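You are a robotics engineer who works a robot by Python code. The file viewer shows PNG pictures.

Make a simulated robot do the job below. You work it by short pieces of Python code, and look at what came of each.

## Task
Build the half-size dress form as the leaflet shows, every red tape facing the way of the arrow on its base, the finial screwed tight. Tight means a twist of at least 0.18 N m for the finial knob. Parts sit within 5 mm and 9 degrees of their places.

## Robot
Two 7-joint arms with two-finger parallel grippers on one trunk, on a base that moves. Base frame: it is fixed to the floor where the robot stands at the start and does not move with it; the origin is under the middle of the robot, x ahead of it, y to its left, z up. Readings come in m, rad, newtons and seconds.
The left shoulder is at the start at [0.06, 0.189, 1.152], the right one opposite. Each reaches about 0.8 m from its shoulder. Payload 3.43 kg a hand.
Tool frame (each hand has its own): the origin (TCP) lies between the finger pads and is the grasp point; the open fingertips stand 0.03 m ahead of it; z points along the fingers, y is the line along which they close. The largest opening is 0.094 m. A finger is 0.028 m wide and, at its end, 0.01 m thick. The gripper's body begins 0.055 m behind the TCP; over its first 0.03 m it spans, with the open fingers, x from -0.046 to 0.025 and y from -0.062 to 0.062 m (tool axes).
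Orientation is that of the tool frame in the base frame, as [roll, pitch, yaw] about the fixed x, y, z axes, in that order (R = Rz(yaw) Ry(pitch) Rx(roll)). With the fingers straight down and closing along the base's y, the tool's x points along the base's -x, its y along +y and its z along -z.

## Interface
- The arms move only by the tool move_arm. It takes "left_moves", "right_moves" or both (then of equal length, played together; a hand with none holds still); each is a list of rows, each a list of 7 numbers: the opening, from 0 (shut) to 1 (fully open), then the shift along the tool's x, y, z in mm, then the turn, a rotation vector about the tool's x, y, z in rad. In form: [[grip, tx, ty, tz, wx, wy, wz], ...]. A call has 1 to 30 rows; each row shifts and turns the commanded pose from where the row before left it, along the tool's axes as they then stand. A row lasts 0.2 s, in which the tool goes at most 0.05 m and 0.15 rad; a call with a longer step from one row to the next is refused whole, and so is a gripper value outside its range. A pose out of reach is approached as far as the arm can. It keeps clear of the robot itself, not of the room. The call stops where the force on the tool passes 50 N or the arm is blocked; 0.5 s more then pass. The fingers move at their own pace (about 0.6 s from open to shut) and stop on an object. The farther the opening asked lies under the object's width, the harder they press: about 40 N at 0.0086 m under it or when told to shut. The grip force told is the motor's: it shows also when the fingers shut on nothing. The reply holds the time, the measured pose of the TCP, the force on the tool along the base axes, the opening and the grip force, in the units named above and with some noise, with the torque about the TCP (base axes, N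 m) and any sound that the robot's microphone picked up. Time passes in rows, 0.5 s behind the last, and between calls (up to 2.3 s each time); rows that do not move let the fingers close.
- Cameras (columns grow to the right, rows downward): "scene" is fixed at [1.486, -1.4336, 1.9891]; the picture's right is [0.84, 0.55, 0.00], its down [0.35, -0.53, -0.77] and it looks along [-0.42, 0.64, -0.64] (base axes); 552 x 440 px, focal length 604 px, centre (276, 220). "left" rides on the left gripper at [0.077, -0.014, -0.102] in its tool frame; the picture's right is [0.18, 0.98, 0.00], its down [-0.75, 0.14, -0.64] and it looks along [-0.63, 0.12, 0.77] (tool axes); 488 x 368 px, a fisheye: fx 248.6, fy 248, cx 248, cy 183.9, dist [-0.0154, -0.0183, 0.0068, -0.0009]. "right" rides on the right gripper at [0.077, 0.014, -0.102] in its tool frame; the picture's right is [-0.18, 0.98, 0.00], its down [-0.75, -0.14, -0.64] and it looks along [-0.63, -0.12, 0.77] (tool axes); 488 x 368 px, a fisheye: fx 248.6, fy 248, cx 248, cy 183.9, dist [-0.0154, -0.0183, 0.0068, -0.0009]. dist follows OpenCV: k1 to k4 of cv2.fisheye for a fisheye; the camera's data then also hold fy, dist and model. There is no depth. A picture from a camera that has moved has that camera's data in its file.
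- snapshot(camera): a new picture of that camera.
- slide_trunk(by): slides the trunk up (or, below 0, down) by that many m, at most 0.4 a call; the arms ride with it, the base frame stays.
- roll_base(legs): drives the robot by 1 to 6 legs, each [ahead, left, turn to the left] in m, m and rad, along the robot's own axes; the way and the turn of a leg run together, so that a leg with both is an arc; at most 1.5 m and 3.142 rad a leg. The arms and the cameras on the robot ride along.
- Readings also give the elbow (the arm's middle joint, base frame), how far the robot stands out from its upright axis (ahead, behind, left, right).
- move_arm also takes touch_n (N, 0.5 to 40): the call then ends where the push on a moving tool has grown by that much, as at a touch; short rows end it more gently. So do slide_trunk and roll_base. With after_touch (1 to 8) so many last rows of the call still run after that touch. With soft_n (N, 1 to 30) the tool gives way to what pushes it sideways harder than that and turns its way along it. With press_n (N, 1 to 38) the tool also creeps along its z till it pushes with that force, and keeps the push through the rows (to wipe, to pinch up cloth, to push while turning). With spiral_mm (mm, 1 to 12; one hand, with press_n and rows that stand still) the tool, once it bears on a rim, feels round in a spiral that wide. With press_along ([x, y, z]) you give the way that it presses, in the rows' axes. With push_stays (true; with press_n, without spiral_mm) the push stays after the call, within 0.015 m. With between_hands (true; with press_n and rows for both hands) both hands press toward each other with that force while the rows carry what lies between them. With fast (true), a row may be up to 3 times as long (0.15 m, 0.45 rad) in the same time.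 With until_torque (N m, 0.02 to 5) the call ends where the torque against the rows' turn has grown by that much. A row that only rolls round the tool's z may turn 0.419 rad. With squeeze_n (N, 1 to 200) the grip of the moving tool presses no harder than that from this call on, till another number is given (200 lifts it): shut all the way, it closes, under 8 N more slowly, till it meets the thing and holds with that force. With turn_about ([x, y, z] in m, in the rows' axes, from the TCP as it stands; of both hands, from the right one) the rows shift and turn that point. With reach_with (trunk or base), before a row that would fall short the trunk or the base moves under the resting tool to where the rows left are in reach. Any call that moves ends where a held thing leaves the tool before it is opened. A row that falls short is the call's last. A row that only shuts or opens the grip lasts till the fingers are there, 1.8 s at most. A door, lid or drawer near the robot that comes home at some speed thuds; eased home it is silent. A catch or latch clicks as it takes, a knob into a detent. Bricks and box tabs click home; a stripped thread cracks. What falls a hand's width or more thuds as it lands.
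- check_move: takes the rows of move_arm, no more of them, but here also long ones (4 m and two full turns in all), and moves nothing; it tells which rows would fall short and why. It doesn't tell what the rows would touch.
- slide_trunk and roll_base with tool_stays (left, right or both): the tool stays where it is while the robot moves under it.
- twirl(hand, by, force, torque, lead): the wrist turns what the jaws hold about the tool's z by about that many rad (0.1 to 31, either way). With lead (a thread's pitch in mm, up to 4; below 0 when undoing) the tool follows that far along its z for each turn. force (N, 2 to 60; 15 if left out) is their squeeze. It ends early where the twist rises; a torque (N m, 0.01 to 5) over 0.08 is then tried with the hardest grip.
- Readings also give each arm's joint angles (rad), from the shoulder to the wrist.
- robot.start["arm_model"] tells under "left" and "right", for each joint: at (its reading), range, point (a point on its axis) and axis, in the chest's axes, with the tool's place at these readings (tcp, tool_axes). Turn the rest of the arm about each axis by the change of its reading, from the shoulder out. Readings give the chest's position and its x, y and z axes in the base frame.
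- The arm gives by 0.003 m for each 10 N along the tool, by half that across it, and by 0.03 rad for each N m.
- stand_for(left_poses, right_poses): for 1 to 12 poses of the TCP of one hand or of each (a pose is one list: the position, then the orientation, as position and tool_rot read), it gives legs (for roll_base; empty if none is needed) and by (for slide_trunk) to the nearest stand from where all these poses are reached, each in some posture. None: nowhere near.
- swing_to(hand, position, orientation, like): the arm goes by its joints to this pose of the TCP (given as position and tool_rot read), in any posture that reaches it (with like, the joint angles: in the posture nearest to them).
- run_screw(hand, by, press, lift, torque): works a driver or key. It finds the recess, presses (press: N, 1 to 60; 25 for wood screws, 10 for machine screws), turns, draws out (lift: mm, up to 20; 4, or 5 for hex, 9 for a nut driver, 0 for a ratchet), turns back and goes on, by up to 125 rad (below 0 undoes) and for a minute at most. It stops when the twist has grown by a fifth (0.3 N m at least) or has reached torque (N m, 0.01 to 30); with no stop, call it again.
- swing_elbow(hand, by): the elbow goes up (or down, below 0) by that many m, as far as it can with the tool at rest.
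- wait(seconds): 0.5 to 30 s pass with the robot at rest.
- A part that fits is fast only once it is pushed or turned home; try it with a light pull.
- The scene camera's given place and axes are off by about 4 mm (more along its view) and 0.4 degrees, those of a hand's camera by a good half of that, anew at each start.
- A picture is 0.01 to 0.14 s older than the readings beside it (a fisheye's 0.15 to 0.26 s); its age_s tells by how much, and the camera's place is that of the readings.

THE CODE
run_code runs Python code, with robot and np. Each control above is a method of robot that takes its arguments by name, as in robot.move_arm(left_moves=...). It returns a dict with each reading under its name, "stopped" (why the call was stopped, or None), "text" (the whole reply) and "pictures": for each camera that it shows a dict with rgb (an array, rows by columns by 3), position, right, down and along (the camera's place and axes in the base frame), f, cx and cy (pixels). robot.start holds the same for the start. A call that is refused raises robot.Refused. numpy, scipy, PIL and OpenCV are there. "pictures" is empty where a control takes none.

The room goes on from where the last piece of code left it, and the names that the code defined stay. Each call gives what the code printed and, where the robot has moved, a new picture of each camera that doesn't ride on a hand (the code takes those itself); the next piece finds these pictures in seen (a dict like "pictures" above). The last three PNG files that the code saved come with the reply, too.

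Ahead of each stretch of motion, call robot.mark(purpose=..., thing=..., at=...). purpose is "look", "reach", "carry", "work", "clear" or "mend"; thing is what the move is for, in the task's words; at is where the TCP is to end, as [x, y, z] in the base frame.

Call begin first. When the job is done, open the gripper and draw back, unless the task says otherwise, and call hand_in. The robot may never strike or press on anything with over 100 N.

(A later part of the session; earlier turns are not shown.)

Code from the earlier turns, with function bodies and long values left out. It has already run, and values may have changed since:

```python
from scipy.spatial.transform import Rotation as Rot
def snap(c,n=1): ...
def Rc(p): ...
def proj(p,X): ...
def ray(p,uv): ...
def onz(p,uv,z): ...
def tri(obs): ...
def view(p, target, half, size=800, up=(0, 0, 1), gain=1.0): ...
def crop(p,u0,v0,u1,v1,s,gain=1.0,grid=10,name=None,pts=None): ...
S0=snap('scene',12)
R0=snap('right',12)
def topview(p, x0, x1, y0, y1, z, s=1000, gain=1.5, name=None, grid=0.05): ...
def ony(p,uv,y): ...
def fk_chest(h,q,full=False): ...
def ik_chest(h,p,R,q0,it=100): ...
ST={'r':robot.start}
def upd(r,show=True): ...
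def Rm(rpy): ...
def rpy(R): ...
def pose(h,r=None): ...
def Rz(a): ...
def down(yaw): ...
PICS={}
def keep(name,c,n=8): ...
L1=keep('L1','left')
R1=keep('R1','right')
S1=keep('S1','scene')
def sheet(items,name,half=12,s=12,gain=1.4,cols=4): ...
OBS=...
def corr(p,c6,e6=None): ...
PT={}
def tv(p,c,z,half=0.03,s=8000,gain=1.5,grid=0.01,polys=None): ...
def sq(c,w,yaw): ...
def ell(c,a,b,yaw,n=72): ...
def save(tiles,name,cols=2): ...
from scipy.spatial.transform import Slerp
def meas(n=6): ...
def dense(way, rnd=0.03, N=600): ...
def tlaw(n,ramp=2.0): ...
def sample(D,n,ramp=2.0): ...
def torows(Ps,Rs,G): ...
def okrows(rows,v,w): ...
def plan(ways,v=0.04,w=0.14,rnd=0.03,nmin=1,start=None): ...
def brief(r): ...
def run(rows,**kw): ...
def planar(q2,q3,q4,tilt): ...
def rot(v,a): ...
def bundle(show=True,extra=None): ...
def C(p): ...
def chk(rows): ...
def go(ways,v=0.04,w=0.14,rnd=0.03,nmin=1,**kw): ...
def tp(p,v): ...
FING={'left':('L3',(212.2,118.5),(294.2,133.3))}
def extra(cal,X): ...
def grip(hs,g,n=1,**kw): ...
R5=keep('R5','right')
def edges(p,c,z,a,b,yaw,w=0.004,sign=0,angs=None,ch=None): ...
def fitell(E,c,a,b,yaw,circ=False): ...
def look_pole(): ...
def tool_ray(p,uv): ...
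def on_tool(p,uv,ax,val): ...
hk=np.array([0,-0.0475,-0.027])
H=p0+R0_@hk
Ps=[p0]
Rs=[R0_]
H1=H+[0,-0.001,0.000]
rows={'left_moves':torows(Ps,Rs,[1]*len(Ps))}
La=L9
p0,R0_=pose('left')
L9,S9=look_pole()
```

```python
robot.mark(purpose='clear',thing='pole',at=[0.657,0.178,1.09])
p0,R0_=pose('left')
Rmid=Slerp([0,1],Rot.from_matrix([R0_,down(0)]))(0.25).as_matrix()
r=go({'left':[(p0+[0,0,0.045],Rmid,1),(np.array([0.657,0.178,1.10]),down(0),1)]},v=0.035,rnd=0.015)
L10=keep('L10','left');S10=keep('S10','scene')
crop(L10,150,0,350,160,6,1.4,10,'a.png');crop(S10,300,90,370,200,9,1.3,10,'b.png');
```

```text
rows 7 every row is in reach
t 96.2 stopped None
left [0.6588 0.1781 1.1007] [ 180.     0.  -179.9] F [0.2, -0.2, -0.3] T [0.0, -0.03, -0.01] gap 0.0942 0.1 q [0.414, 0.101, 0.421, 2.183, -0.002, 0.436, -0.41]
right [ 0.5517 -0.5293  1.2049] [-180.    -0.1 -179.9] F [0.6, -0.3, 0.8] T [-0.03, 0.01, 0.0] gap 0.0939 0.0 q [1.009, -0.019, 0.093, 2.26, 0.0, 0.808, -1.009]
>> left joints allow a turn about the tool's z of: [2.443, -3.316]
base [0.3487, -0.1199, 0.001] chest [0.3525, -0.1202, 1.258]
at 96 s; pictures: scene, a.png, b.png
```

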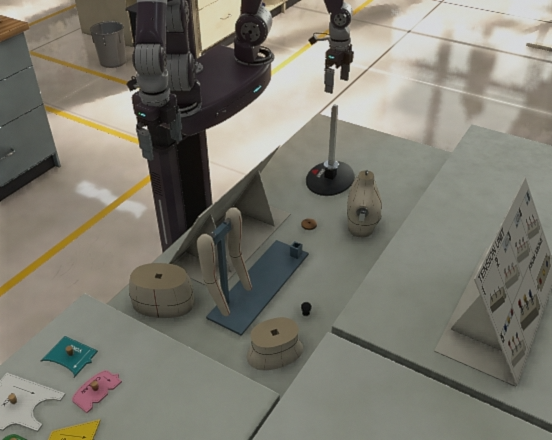

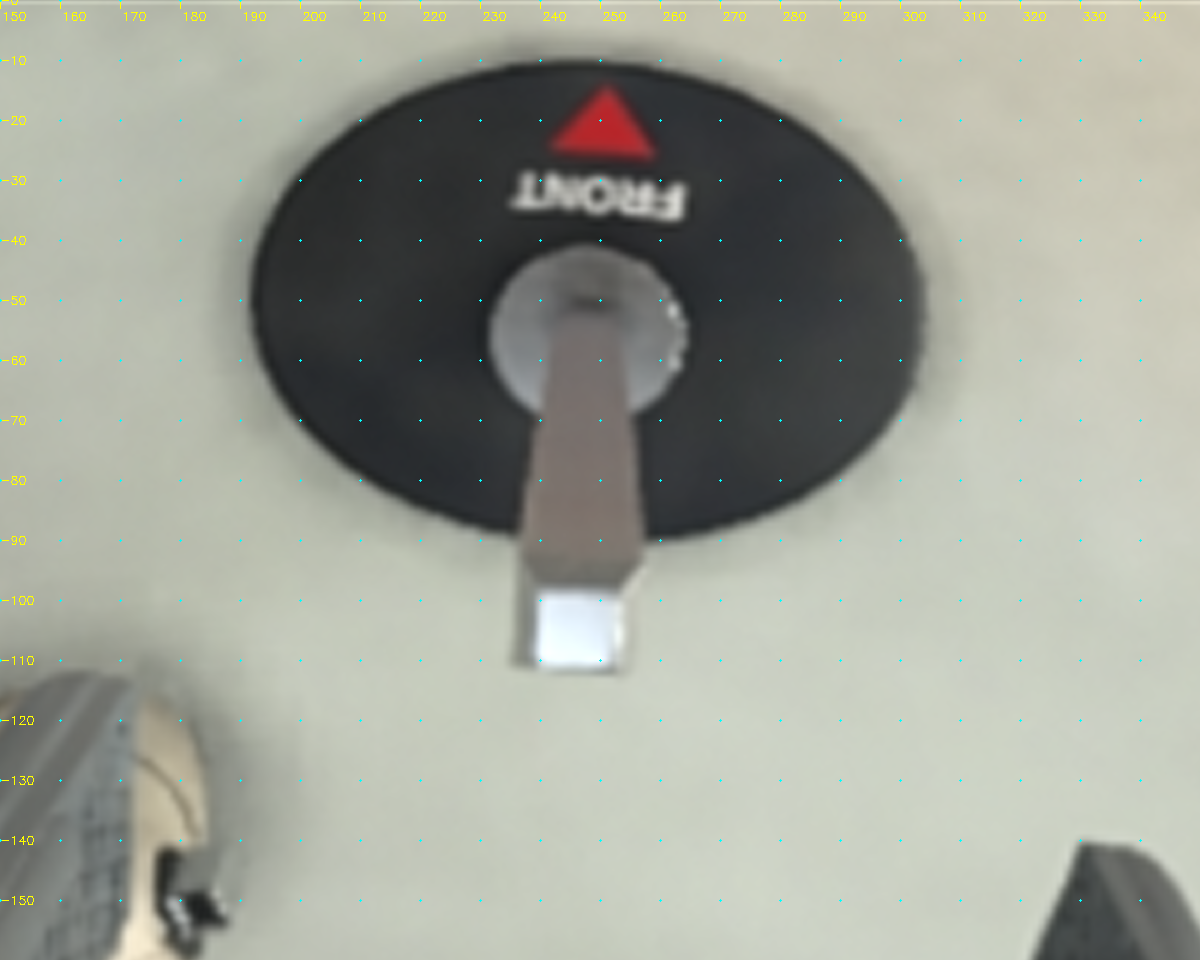

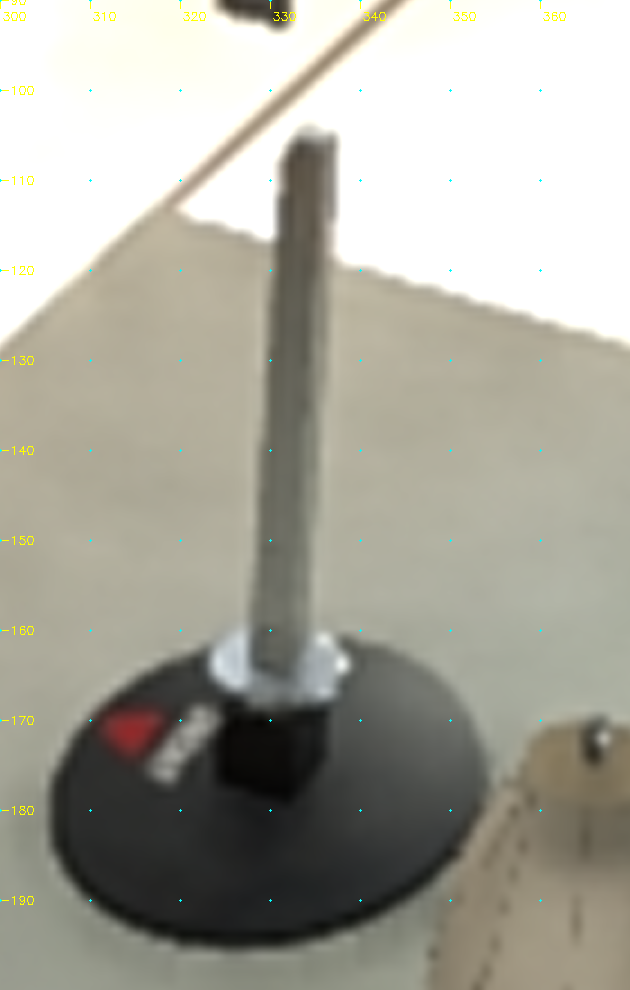

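```python
angs=[a for a in range(0,360,5) if not(a<20 or a>340)]
s2=np.array([0.657,0.176,0.713])
print('base',fitell(edges(L10,s2,0.713,.084,.109,6.4,0.006,1,angs),s2,.084,.109,6.4))
angs=[a for a in range(0,360,5) if not(a<40 or a>320)]
print('collar',fitell(edges(L10,s2,0.766,.027,.027,0,0.005,-1,angs),s2,.027,.027,0,True))
top=onz(C(L10),(246.6,105),1.0055);print('top',top,tri([(C(L10),(246.6,105)),(C(S10),(334.3,105.3))]))
save([tv(L10,top,1.0055,0.02,14000,1.1,polys=[sq(top,.012,6.4)])],'a.png',1)
hp=PT['hip']
E=edges(R1,hp,hp[2],.078,.054,26,0.006,0,ch=(0.5,0,-1));print('hip top',fitell(E,hp,.078,.054,26))
E=edges(S1,hp,hp[2],.078,.054,26,0.006,0,ch=(0.7,0,-1));print('hip top S',fitell(E,hp,.078,.054,26))
save([tv(R1,hp,hp[2],0.11,4000,1.3,0.02,polys=[sq(hp,.0205,26),ell(hp,.078,.054,26)])],'b.png',1)
crop(R1,235,0,315,160,7,1.3,10,'c.png');
```

```text
base (array([0.6604, 0.1768, 0.0839, 0.1096, 6.2138]), np.float64(0.13972983506924788), 65)
collar (array([ 0.6613,  0.1765,  0.0277,  0.027 , -0.0757]), np.float64(0.19901786731264798), 57)
top [0.661  0.1757 1.0055] (array([0.6595, 0.1744, 1.0043]), [array([-1.2, -2.4]), array([ 0.6, -0.3])])
hip top (array([ 0.5585, -0.6218,  0.0796,  0.0517, 25.8375]), np.float64(0.6192657376754405), 72)
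hip top S (array([ 0.5592, -0.6231,  0.0796,  0.053 , 24.3104]), np.float64(1.0923802821863404), 72)
at 96 s; pictures: a.png, b.png, c.png
```

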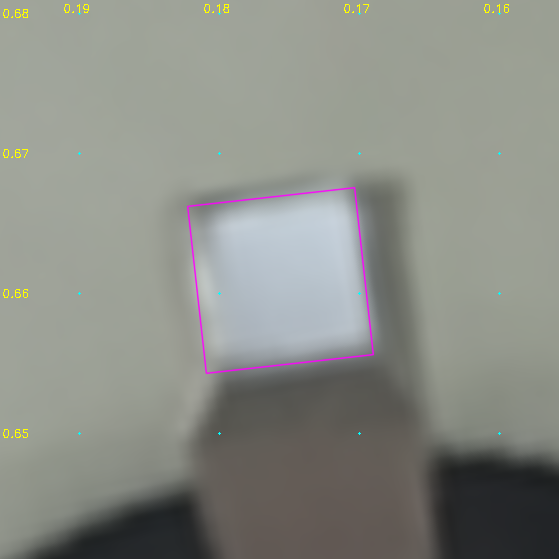

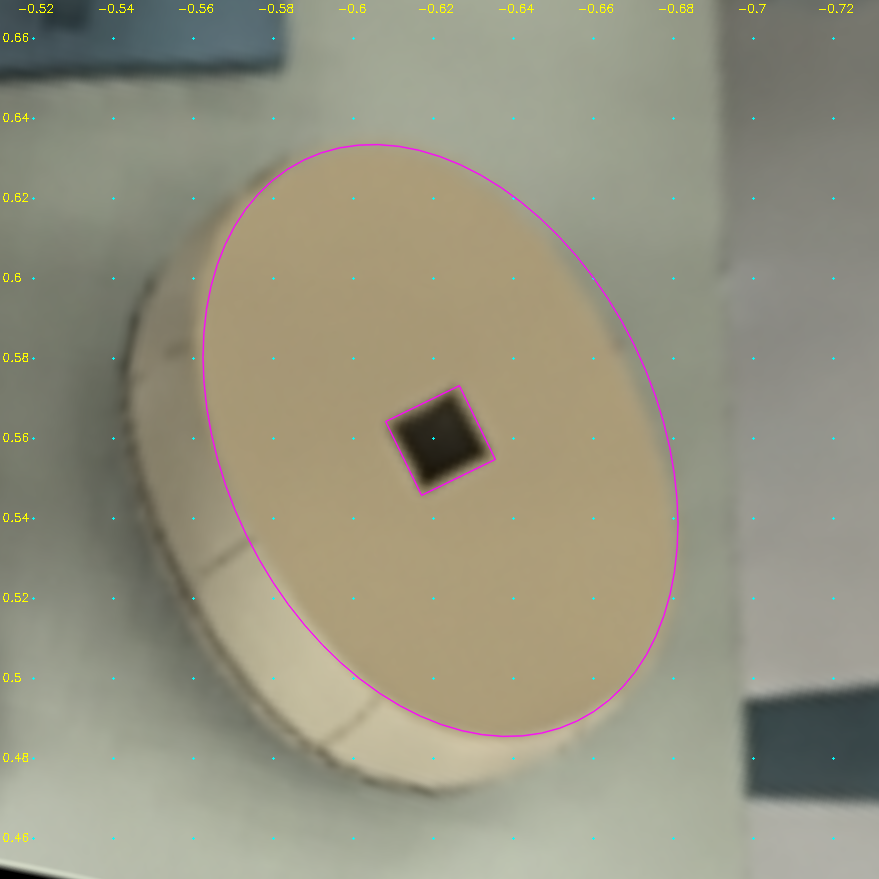

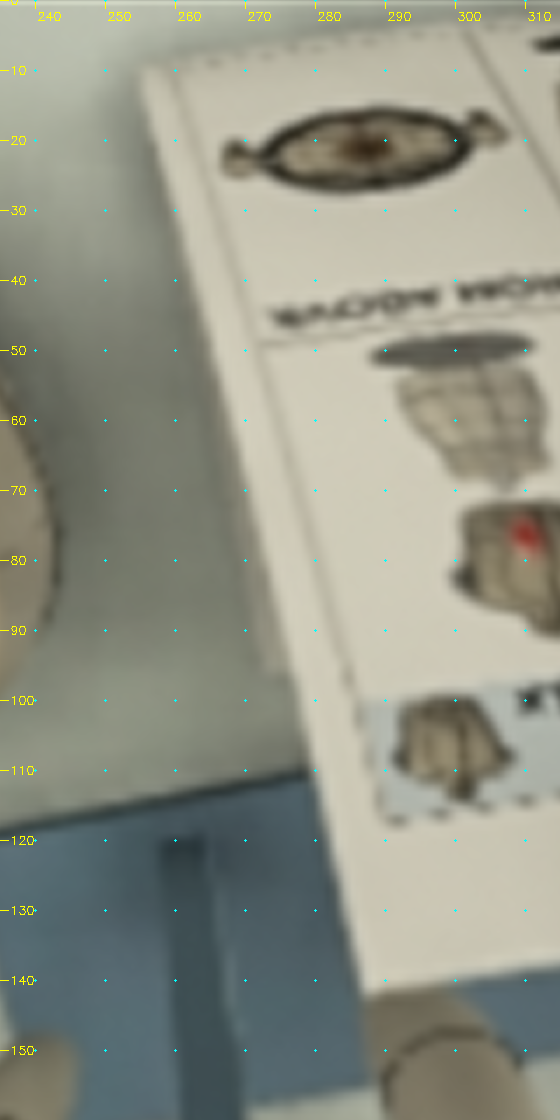

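```python
POLE=np.array([0.660,0.1753,1.005]);YAW=6.3
print('leaf bottom',tri([(C(R1),(254.5,9.5)),(C(R0),(232.3,165))]))
print('leaf top',tri([(C(R1),(287,142.3)),(C(S0),(197,217))]))
# hip's black line: point where red tape crosses it and the tape's ends
hp=PT['hip'];f=np.array([np.cos(np.radians(-64)),np.sin(np.radians(-64)),0]);lg=np.array([np.cos(np.radians(26)),np.sin(np.radians(26)),0])
def onplane(p,uv,P0,n):
    c=C(p);d=ray(c,uv);return c['position']+d*((P0-c['position'])@n)/(d@n)
for uv in [(153.6,289),(156.1,305),(158,316.8)]:
    X=onplane(S0,uv,hp,lg);print('tape',X,(X-hp)@f)
for z in (0.74,0.75):
    save([tv(p,hp,z,0.12,2400,1.4,0.02,polys=[ell(hp,.09,.0625,26)]) for p in (R1,S0,R0,R5)],f'{"ab"[z>0.745]}.png')
crop(R5,170,10,330,230,5,1.3,10,'c.png');
```

```text
leaf bottom (array([ 0.4701, -0.5018,  0.7052]), [array([0.3, 0.1]), array([-0.2, -0. ])])
leaf top (array([ 0.6196, -0.5013,  0.9671]), [array([-2.7, -1.4]), array([ 1.1, -0.7])])
tape [ 0.5795 -0.663   0.8054] 0.045933308768219924
tape [ 0.5809 -0.6658  0.7452] 0.04896234355712301
tape [ 0.5817 -0.6675  0.6986] 0.050905029371890016
at 96 s; pictures: a.png, b.png, c.png
```

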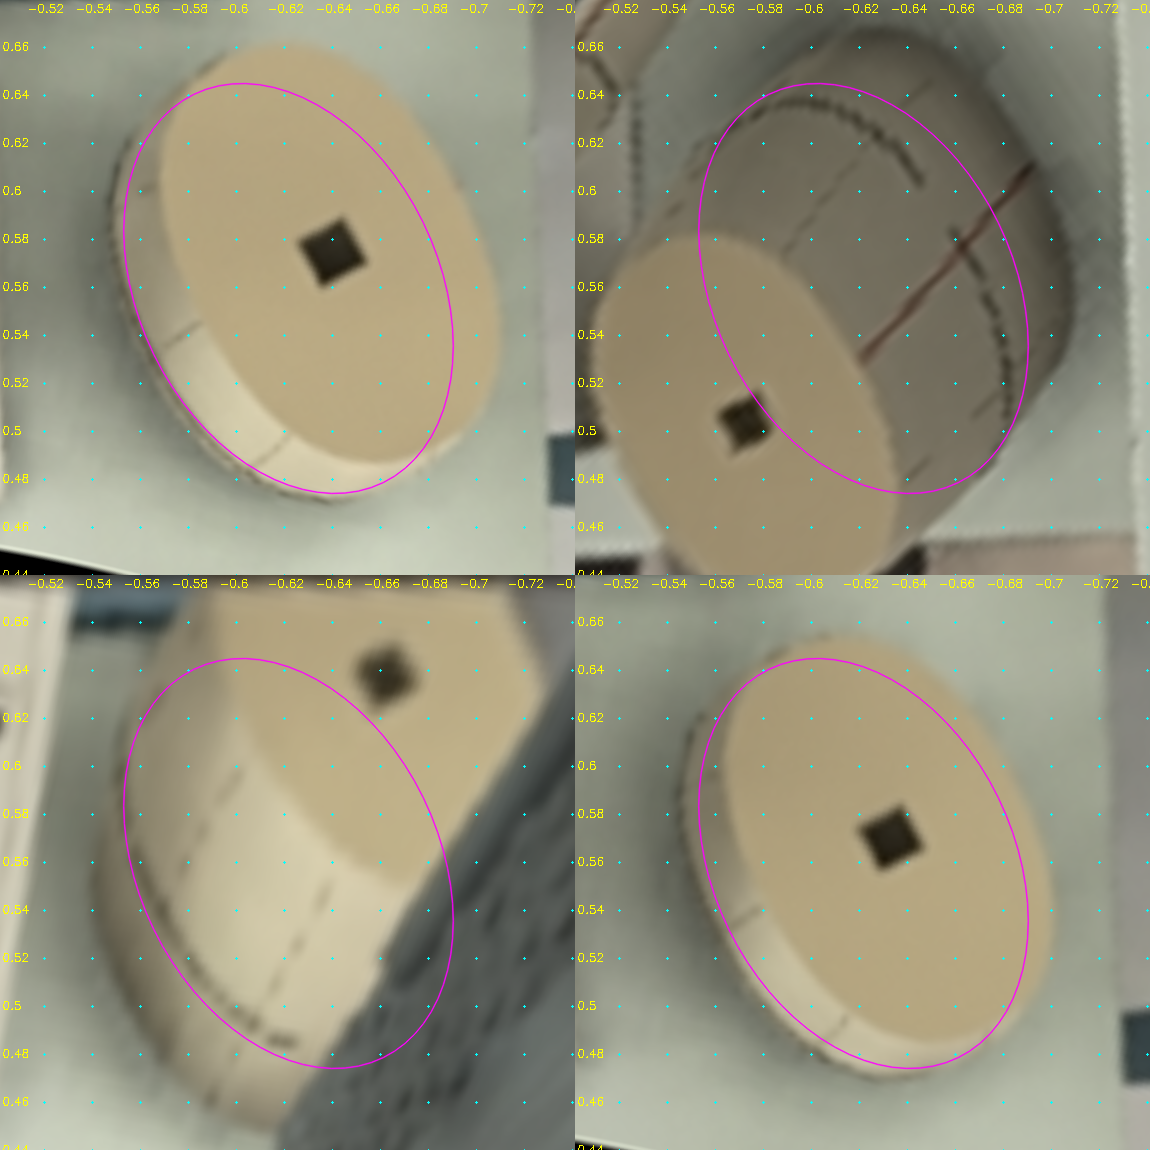

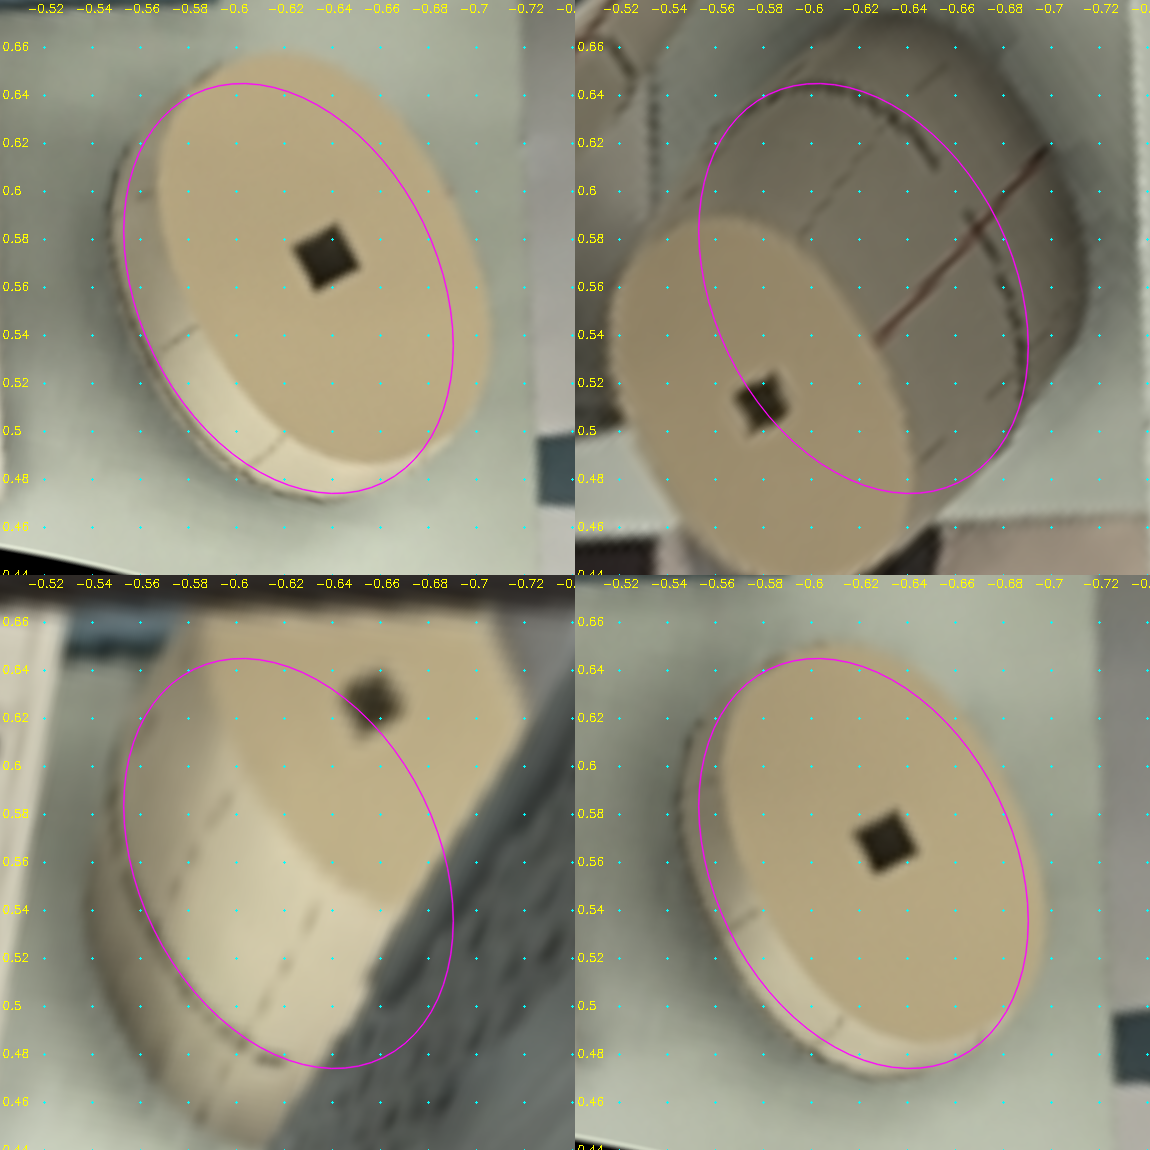

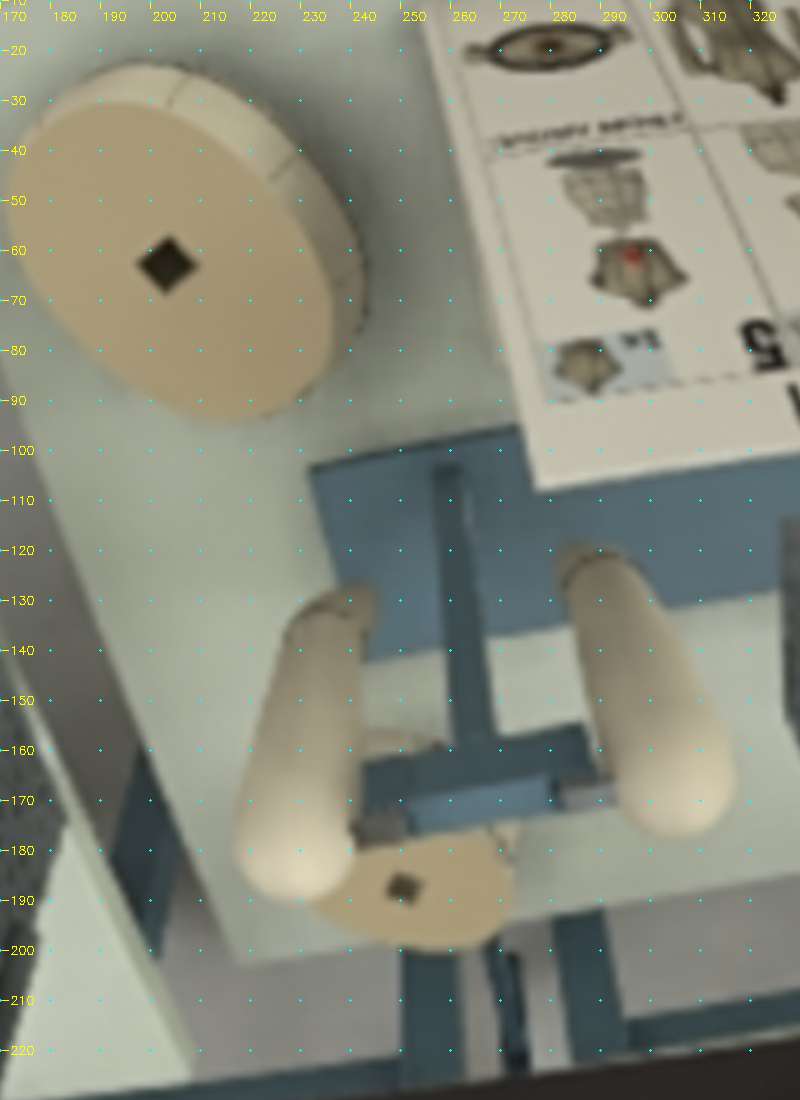

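```python
print(on_tool(L1,(103,208),0,0.025),on_tool(L1,(397,242),0,0.025),on_tool(L1,(103,208),2,-0.055),on_tool(L1,(397,242),2,-0.055))
def drive(x,y,hd,**kw):
    bx,by,bh=ST['r']['robot x, y, heading'];dh=np.radians(hd)-bh
    d=Rz(np.degrees(-bh))[:2,:2]@np.array([x-bx,y-by])
    if abs(dh)>0.02:
        A=np.array([[np.sin(dh),-(1-np.cos(dh))],[1-np.cos(dh),np.sin(dh)]])/dh;d=np.linalg.solve(A,d)
    else: dh=0.
    print('leg',d,dh)
    r=upd(robot.roll_base(legs=[[float(d[0]),float(d[1]),float(dh)]],**kw),False);brief(r);return r
robot.mark(purpose='reach',thing='hip block',at=[0.505,-0.56,0.764])
r=drive(0.12,-0.60,0)
```

```text
[ 0.025  -0.0479 -0.0597] [ 0.025   0.0471 -0.0596] [ 0.0193 -0.0515 -0.055 ] [ 0.0195  0.0537 -0.055 ]
leg [-0.2292 -0.4799] 0.0
t 99.4 stopped None
left [ 0.4347 -0.3064  1.0984] [-179.9   -0.1 -179.9] F [0.1, -0.8, 0.1] T [0.0, 0.01, 0.0] gap 0.0942 0.0 q [0.414, 0.103, 0.421, 2.183, 0.0, 0.438, -0.412]
right [ 0.3282 -1.0148  1.2041] [-180.    -0.1 -179.9] F [0.8, 0.2, 0.6] T [-0.04, 0.02, -0.01] gap 0.0939 0.1 q [1.009, -0.019, 0.093, 2.26, 0.0, 0.808, -1.009]
base [0.1228, -0.607, -0.001] chest [0.1277, -0.6027, 1.2579]
at 99 s; pictures: scene
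```

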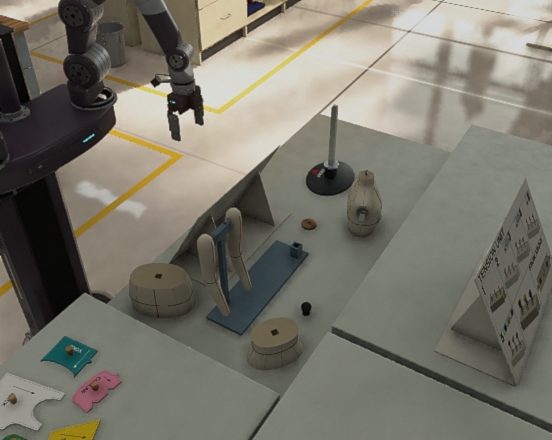

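```python
from scipy.optimize import brentq
def sect(u,b,a=0.09,n=2.3): return b*(1-abs(u/a)**n)**(1/n)
def handpose(side,u0,b,gap,clear):
    # side +1 back, -1 front; returns position (u,v) and outward heading in the hip's frame
    f=lambda h:np.hypot(2*h,sect(u0+h,b)-sect(u0-h,b))-gap
    h=brentq(f,0.01,0.045);A=np.array([u0-h,side*sect(u0-h,b)]);B=np.array([u0+h,side*sect(u0+h,b)])
    t=(B-A)/np.linalg.norm(B-A);n=np.array([-t[1],t[0]])*side
    return (A+B)/2+n*(0.014+clear),np.degrees(np.arctan2(n[1],n[0]))
HY=26.0;hp=PT['hip'].copy();hp[:2]=(0.559,-0.6218)
def hip_hands(z,clear):
    o={}
    for h,side,u0,b in(('left',1,-0.015,0.066),('right',-1,0.015,0.053)):
        uv,hd=handpose(side,u0,b,0.066,clear);o[h]=(np.r_[hp[:2]+Rz(HY)[:2,:2]@uv,z],down(hd+HY-180))
    return o
HH=hip_hands(0.88,0.010)
for h in HH: print(h,HH[h][0],np.degrees(rpy(HH[h][1])))
ways={h:[(HH[h][0]+[0,0,0.11],HH[h][1],0.7),(HH[h][0],HH[h][1],0.7)] for h in HH}
rows=plan(ways,v=0.042,w=0.145,rnd=0.05)
if chk(rows):
    r=run(rows)
    L11=keep('L11','left');R11=keep('R11','right');S11=keep('S11','scene')
    crop(L11,60,0,430,260,3,1.3,20,'a.png');crop(R11,60,0,430,260,3,1.3,20,'b.png');crop(S11,80,140,260,340,5,1.6,20,'c.png');
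```

```text
left [ 0.5057 -0.5522  0.88  ] [-180.        0.      121.6656]
right [ 0.6065 -0.6807  0.88  ] [180.       0.     -59.4417]
rows 20 every row is in reach
t 104.3 stopped None
left [ 0.5047 -0.5526  0.8816] [180.   -0.1 121.6] F [-0.8, 0.4, 0.6] T [0.02, 0.01, 0.05] gap 0.0662 0.1 q [-0.41, 0.845, 0.576, 1.607, -0.017, 0.112, -0.593]
right [ 0.6066 -0.6823  0.8805] [-180.     0.1  -59.5] F [-0.4, 0.4, 0.7] T [-0.01, -0.01, 0.0] gap 0.0659 0.0 q [-0.262, 1.091, 0.283, 1.4, 0.0, 0.365, -1.841]
>> left joints allow a turn about the tool's z of: [2.443, -3.84]
>> right joints allow a turn about the tool's z of: [4.712, -1.047]
base [0.1228, -0.6069, -0.001] chest [0.1281, -0.6056, 1.257]
at 104 s; pictures: scene, a.png, b.png, c.png
```

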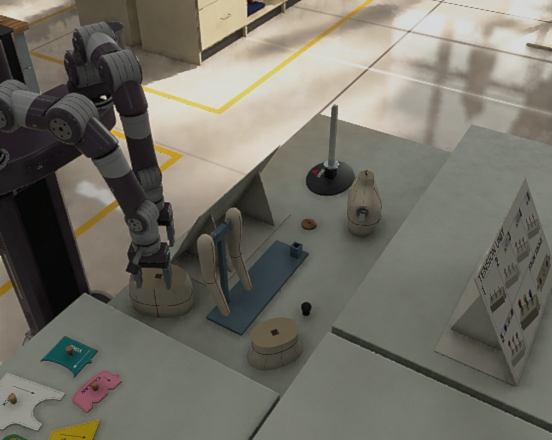

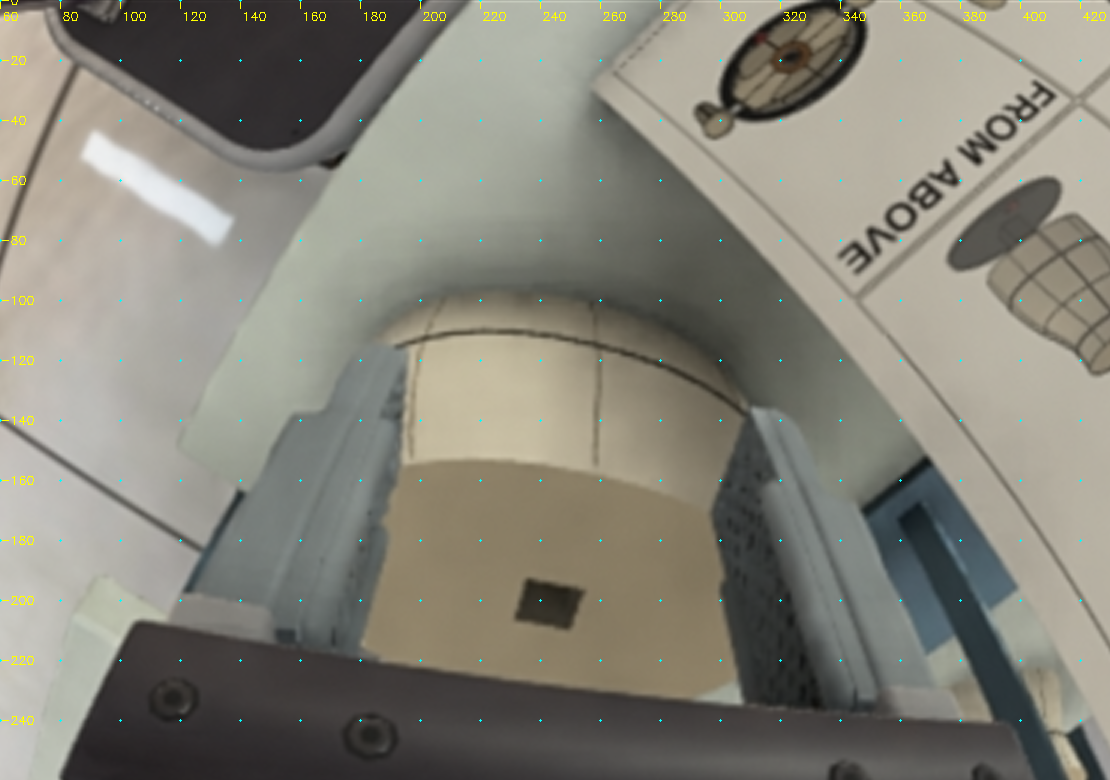

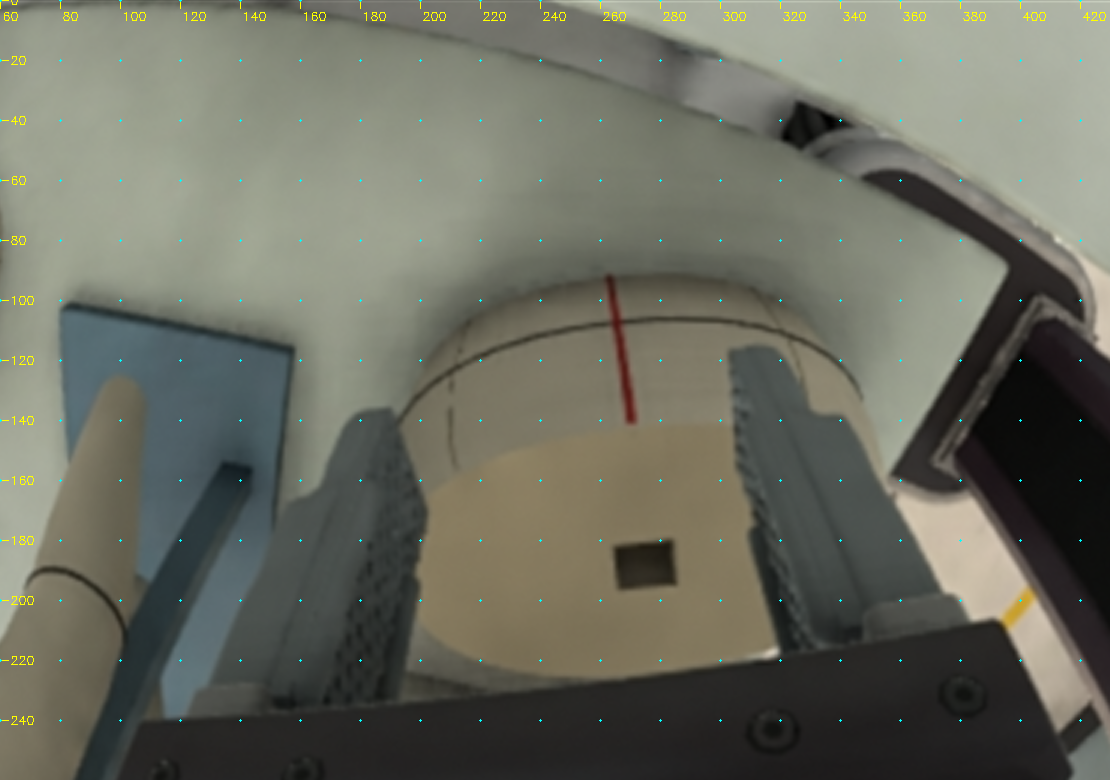

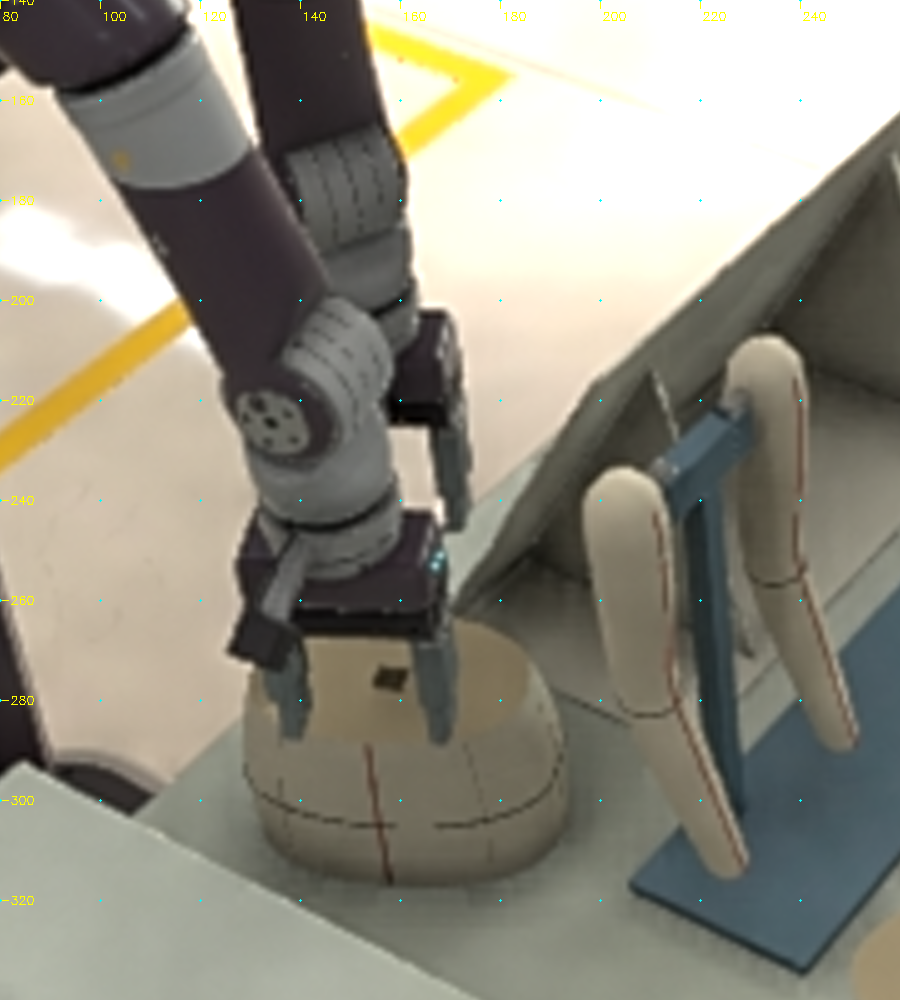

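```python
sheet([(L11,(243,201)),(R11,(275,188)),(L11,(259.5,114.5)),(L11,(258.5,152)),(R11,(265.3,107)),(R11,(270,140)),(R11,(263,92)),(L11,(200,113)),
       (L11,(258,30)),(R11,(80.5,103)),(R11,(211,120)),(R11,(323,112)),(R11,(305,117)),(R11,(189,137)),(L11,(193,116)),(L11,(312,137))],'a.png',half=14,s=10)
```

```text
at 104 s; pictures: a.png
```

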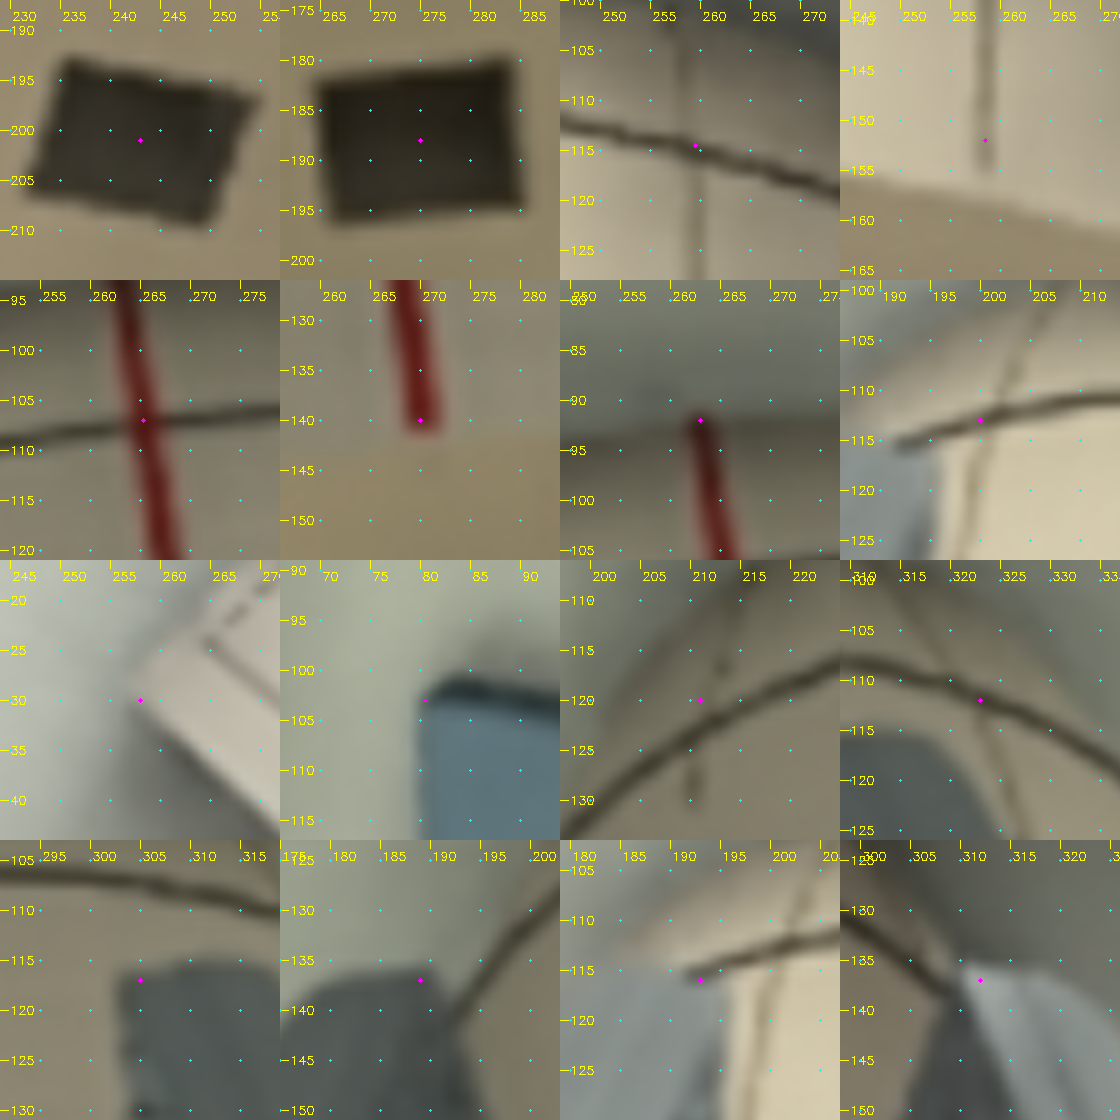

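```python
OBS['hip']['L11']=(242.9,201.3);OBS['hip']['R11']=(274.8,188.2)
# hole corners: left camera near-left = right camera far-right, etc.
OBS['hc1']={'L11':(235.5,192.3),'R11':(285.3,194.7)}
OBS['hc2']={'L11':(255.0,196.3),'R11':(265.8,196.8)}
OBS['hc3']={'L11':(250.0,210.1),'R11':(264.3,181.6)}
OBS['hc4']={'L11':(231.3,206.3),'R11':(284.4,179.4)}
OBS['rack1']['R11']=(79.8,103.5,0.5)
OBS['tapex']={'R11':(265.2,107.3),'S0':(156.1,305,0.4)}
FING['right']=('R11',(302.5,116.3),(190.8,135.6))
bundle(extra=extra)
hc=np.array([PT[f'hc{i}'] for i in (1,2,3,4)]);print(hc.mean(0),[ (np.linalg.norm(hc[i]-hc[i-1]).round(4),np.degrees(np.arctan2(*(hc[i]-hc[i-1])[[1,0]])).round(1)) for i in range(4)])
zl=PT['tapex'][2]
save([tv(p,hp,zl,0.11,2600,1.4,0.02,polys=[[hp[:2]+Rz(HY)[:2,:2]@np.array([u,sect(u,.066)]) for u in np.linspace(-.09,.09,50)]+[hp[:2]+Rz(HY)[:2,:2]@np.array([u,-sect(u,.053)]) for u in np.linspace(.09,-.09,50)]]) for p in (L11,R11)],'a.png')
```

```text
socket [0.6691 0.1759 0.7512] {'S0': (-0.2, -0.0), 'L0': (-0.0, 0.1), 'L1': (0.0, -0.0), 'R0': (-0.0, -0.1), 'L2': (0.2, 0.3), 'L3': (-0.2, -0.2)}
arrow [0.6083 0.1716 0.7158] {'S0': (0.1, -0.1), 'L0': (-0.1, -0.2), 'L1': (-0.0, 0.3), 'R0': (-0.0, 0.0), 'L2': (-0.0, -0.2), 'L3': (0.1, -0.0)}
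cap [ 0.734  -0.0938  0.7134] {'S0': (-0.1, -0.0), 'L0': (0.0, 0.2), 'L1': (0.2, -0.0), 'L2': (-0.1, -0.1), 'L3': (-0.1, 0.0)}
hip [ 0.5598 -0.6237  0.8144] {'S0': (-0.6, -1.4), 'R0': (0.1, 0.0), 'R1': (-0.1, -1.1), 'L11': (0.2, 0.2), 'R11': (-0.2, -0.3)}
waist [ 0.9274 -0.5939  0.7808] {'S0': (-0.2, -0.0), 'L0': (0.0, -0.1), 'L1': (-0.4, 0.1), 'L2': (0.2, 0.2), 'L3': (0.2, -0.1)}
poletop [ 0.7788 -0.2489  1.0024] {'S0': (0.2, 0.4), 'R1': (0.7, -0.1), 'L1': (0.0, -0.4), 'L2': (-0.0, 0.0), 'L3': (-0.1, 0.2)}
stud [ 0.877  -0.0001  0.9232] {'S0': (0.1, -0.2), 'L1': (0.1, -0.4), 'R1': (-0.3, 0.4), 'L3': (-0.3, 0.3)}
rack1 [ 0.7062 -0.6046  0.7086] {'S0': (0.3, 1.0), 'R1': (-0.3, 0.9), 'R11': (72.1, 8.9)}
rack2 [ 0.8207 -0.5978  0.711 ] {'S0': (0.4, 0.1), 'L1': (-0.6, 0.4), 'L2': (0.1, -0.4), 'L3': (0.0, -0.2)}
rack3 [ 0.8073 -0.2185  0.7097] {'S0': (-0.1, -0.1), 'L1': (0.3, 0.0), 'L2': (-0.3, 0.1)}
rack4 [ 0.689  -0.2235  0.7102] {'S0': (0.0, 0.0), 'L1': (-0.0, -0.0)}
finial [ 0.9265 -0.4327  0.7296] {'S0': (-0.1, -0.0), 'L1': (0.1, 0.1), 'L2': (-0.0, -0.0), 'L3': (0.0, -0.0)}
hc1 [ 0.5469 -0.6195  0.8146] {'L11': (0.1, 0.0), 'R11': (0.1, -0.0)}
hc2 [ 0.5633 -0.611   0.8148] {'L11': (-0.0, -0.0), 'R11': (-0.0, 0.0)}
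hc3 [ 0.572  -0.6278  0.815 ] {'L11': (-0.3, -0.1), 'R11': (-0.3, 0.1)}
hc4 [ 0.5557 -0.6361  0.8146] {'L11': (0.2, 0.0), 'R11': (0.1, -0.0)}
tapex [ 0.5822 -0.6668  0.7429] {'R11': (0.0, -0.0), 'S0': (0.1, -0.1)}
{'scene': array([ 0.0006,  0.0008, -0.0116,  0.0037, -0.0003,  0.0012]), 'left': array([-0.0019,  0.0022,  0.0022,  0.0004, -0.0032,  0.0013]), 'right': array([-0.0022, -0.0014,  0.0007, -0.0097,  0.0004,  0.0001])}
{'L0': array([-0.1,  0.1,  0. , -0.8, -0.6,  0.2]), 'L1': array([ 0.9, -0.7, -0.3,  0.4,  0.3, -1.9]), 'L11': array([ 0.3,  0.4,  0. , -1.4,  1.1, -0. ]), 'L2': array([-0.2,  0. , -0.1,  0.9,  0.2,  1.7]), 'L3': array([-1.1,  0.2,  0.4,  0.9, -2.4,  0.6]), 'R0': array([ 0.1, -0. ,  0.1,  0.2,  0.6, -0.9]), 'R1': array([-0.1, -0.1, -0.7, -1.3, -1.8,  1.7]), 'R11': array([-0.1, -0. ,  0.6, -1.3,  1.5, -0.6])}
[ 0.5595 -0.6236  0.8148] [(np.float64(0.0188), np.float64(118.0)), (np.float64(0.0185), np.float64(27.4)), (np.float64(0.0189), np.float64(-62.6)), (np.float64(0.0183), np.float64(-152.8))]
at 104 s; pictures: a.png
```

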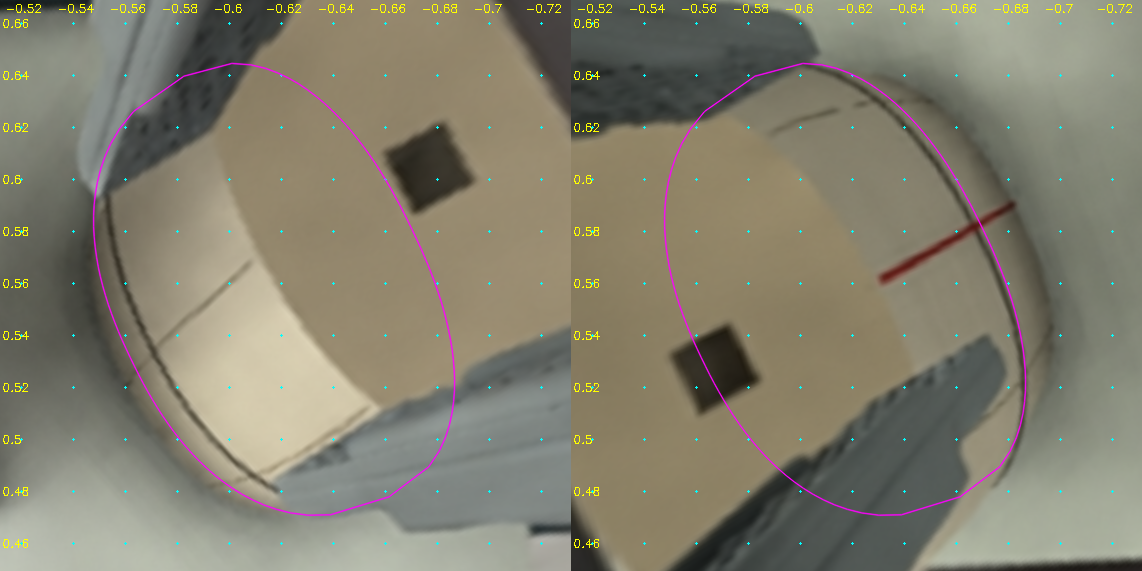

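```python
del OBS['rack1']['R11'];OBS['rack2']['R11']=(79.8,103.5,0.5)
sheet([(R11,(157,117)),(R1,(229.3,120.8)),(R5,(231.8,104)),(R5,(203.3,62.8))],'b.png',half=10,s=14)
OBS['rack1']['R11']=(157.6,116.8,0.6)
OBS['leafb']={'L11':(257.0,29.5,0.7),'R1':(254.5,9.5,0.7),'R0':(232.3,165,0.7)}
bundle(extra=extra)
hc=np.array([PT[f'hc{i}'] for i in (1,2,3,4)]);print(hc.mean(0),[ (np.linalg.norm(hc[i]-hc[i-1]).round(4),np.degrees(np.arctan2(*(hc[i]-hc[i-1])[[1,0]])).round(1)) for i in range(4)])
for h,(k,a,b) in FING.items(): print(h,on_tool(PICS[k],a,2,0.03),on_tool(PICS[k],b,2,0.03))
print(on_tool(L11,(194.8,116),2,.03),on_tool(L11,(310,135),2,.03))
```

```text
socket [0.6649 0.1756 0.7523] {'S0': (-0.2, 0.0), 'L0': (0.0, 0.1), 'L1': (0.1, -0.1), 'R0': (-0.0, -0.0), 'L2': (0.2, 0.2), 'L3': (-0.3, -0.2)}
arrow [0.6041 0.1712 0.7171] {'S0': (0.1, -0.1), 'L0': (-0.1, -0.2), 'L1': (-0.0, 0.3), 'R0': (-0.1, 0.1), 'L2': (0.0, -0.2), 'L3': (0.1, -0.0)}
cap [ 0.7301 -0.0939  0.7146] {'S0': (-0.1, 0.0), 'L0': (-0.0, 0.2), 'L1': (0.2, -0.0), 'L2': (-0.0, -0.1), 'L3': (-0.1, 0.0)}
hip [ 0.5588 -0.623   0.8122] {'S0': (0.0, -0.3), 'R0': (0.3, 0.1), 'R1': (-0.0, -0.1), 'L11': (0.0, 0.1), 'R11': (0.1, -0.2)}
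waist [ 0.924  -0.5932  0.782 ] {'S0': (-0.2, 0.0), 'L0': (0.0, -0.1), 'L1': (-0.4, 0.1), 'L2': (0.2, 0.2), 'L3': (0.2, -0.1)}
poletop [ 0.7755 -0.249   1.0033] {'S0': (0.2, 0.4), 'R1': (0.6, -0.2), 'L1': (0.0, -0.4), 'L2': (-0.0, 0.1), 'L3': (-0.1, 0.2)}
stud [ 0.873  -0.0002  0.9243] {'S0': (0.2, -0.3), 'L1': (0.1, -0.4), 'R1': (-0.4, 0.4), 'L3': (-0.2, 0.3)}
rack1 [ 0.6995 -0.6013  0.7084] {'S0': (-0.1, 0.3), 'R1': (-0.1, -0.1), 'R11': (-0.3, 0.7)}
rack2 [ 0.8174 -0.597   0.7126] {'S0': (0.4, 0.0), 'L1': (-0.6, 0.5), 'L2': (0.1, -0.4), 'L3': (0.0, -0.2), 'R11': (0.2, -0.1)}
rack3 [ 0.8035 -0.2184  0.711 ] {'S0': (-0.1, -0.1), 'L1': (0.3, 0.0), 'L2': (-0.2, 0.1)}
rack4 [ 0.6853 -0.2236  0.7117] {'S0': (-0.0, -0.0), 'L1': (0.0, 0.0)}
finial [ 0.9229 -0.4322  0.7309] {'S0': (-0.1, -0.0), 'L1': (0.1, 0.1), 'L2': (-0.0, -0.0), 'L3': (0.0, -0.0)}
hc1 [ 0.5459 -0.6187  0.8123] {'L11': (0.1, 0.0), 'R11': (0.1, -0.0)}
hc2 [ 0.5626 -0.61    0.8125] {'L11': (-0.0, -0.0), 'R11': (-0.0, 0.0)}
hc3 [ 0.5714 -0.627   0.8127] {'L11': (-0.3, -0.0), 'R11': (-0.2, 0.1)}
hc4 [ 0.5548 -0.6356  0.8123] {'L11': (0.1, 0.0), 'R11': (0.1, -0.0)}
tapex [ 0.5848 -0.672   0.7519] {'R11': (-0.0, 0.0), 'S0': (-0.2, 0.1)}
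leafb [ 0.47   -0.5038  0.7066] {'L11': (-0.0, -0.1), 'R1': (0.2, 0.1), 'R0': (-0.2, -0.0)}
{'scene': array([ 0.0001,  0.0007, -0.0069,  0.0047, -0.0016,  0.0009]), 'left': array([-0.0016,  0.0004, -0.0006,  0.0015, -0.0025,  0.0004]), 'right': array([-0.0021, -0.0002, -0.0013, -0.002 ,  0.0004,  0.0003])}
{'L0': array([-0.1,  0.1, -0. , -0.8, -0.9, -0.1]), 'L1': array([ 0.9, -0.7, -0.3,  0.5,  0.6, -2. ]), 'L11': array([ 0. ,  0.1,  0. , -0.5, -0. ,  0. ]), 'L2': array([-0.1,  0.1, -0.1,  0.8,  0.7,  1.6]), 'L3': array([-0.9,  0.3,  0.4,  0.7, -1.8,  0.5]), 'R0': array([ 0.2,  0.1,  0.1, -0.7,  1.1, -0.6]), 'R1': array([ 0.2, -0.1, -0.3,  0.3,  0.2,  2.1]), 'R11': array([ 0. , -0.1,  0.1, -0.2,  0.3, -0.8])}
[ 0.5587 -0.6228  0.8125] [(np.float64(0.0191), np.float64(118.0)), (np.float64(0.0189), np.float64(27.4)), (np.float64(0.0191), np.float64(-62.6)), (np.float64(0.0187), np.float64(-152.7))]
left [ 0.0132 -0.0253  0.03  ] [0.0127 0.0252 0.03  ]
right [0.0121 0.0351 0.03  ] [ 0.0116 -0.0347  0.03  ]
[ 0.0125 -0.0367  0.03  ] [0.0128 0.0344 0.03  ]
at 104 s; pictures: b.png
```

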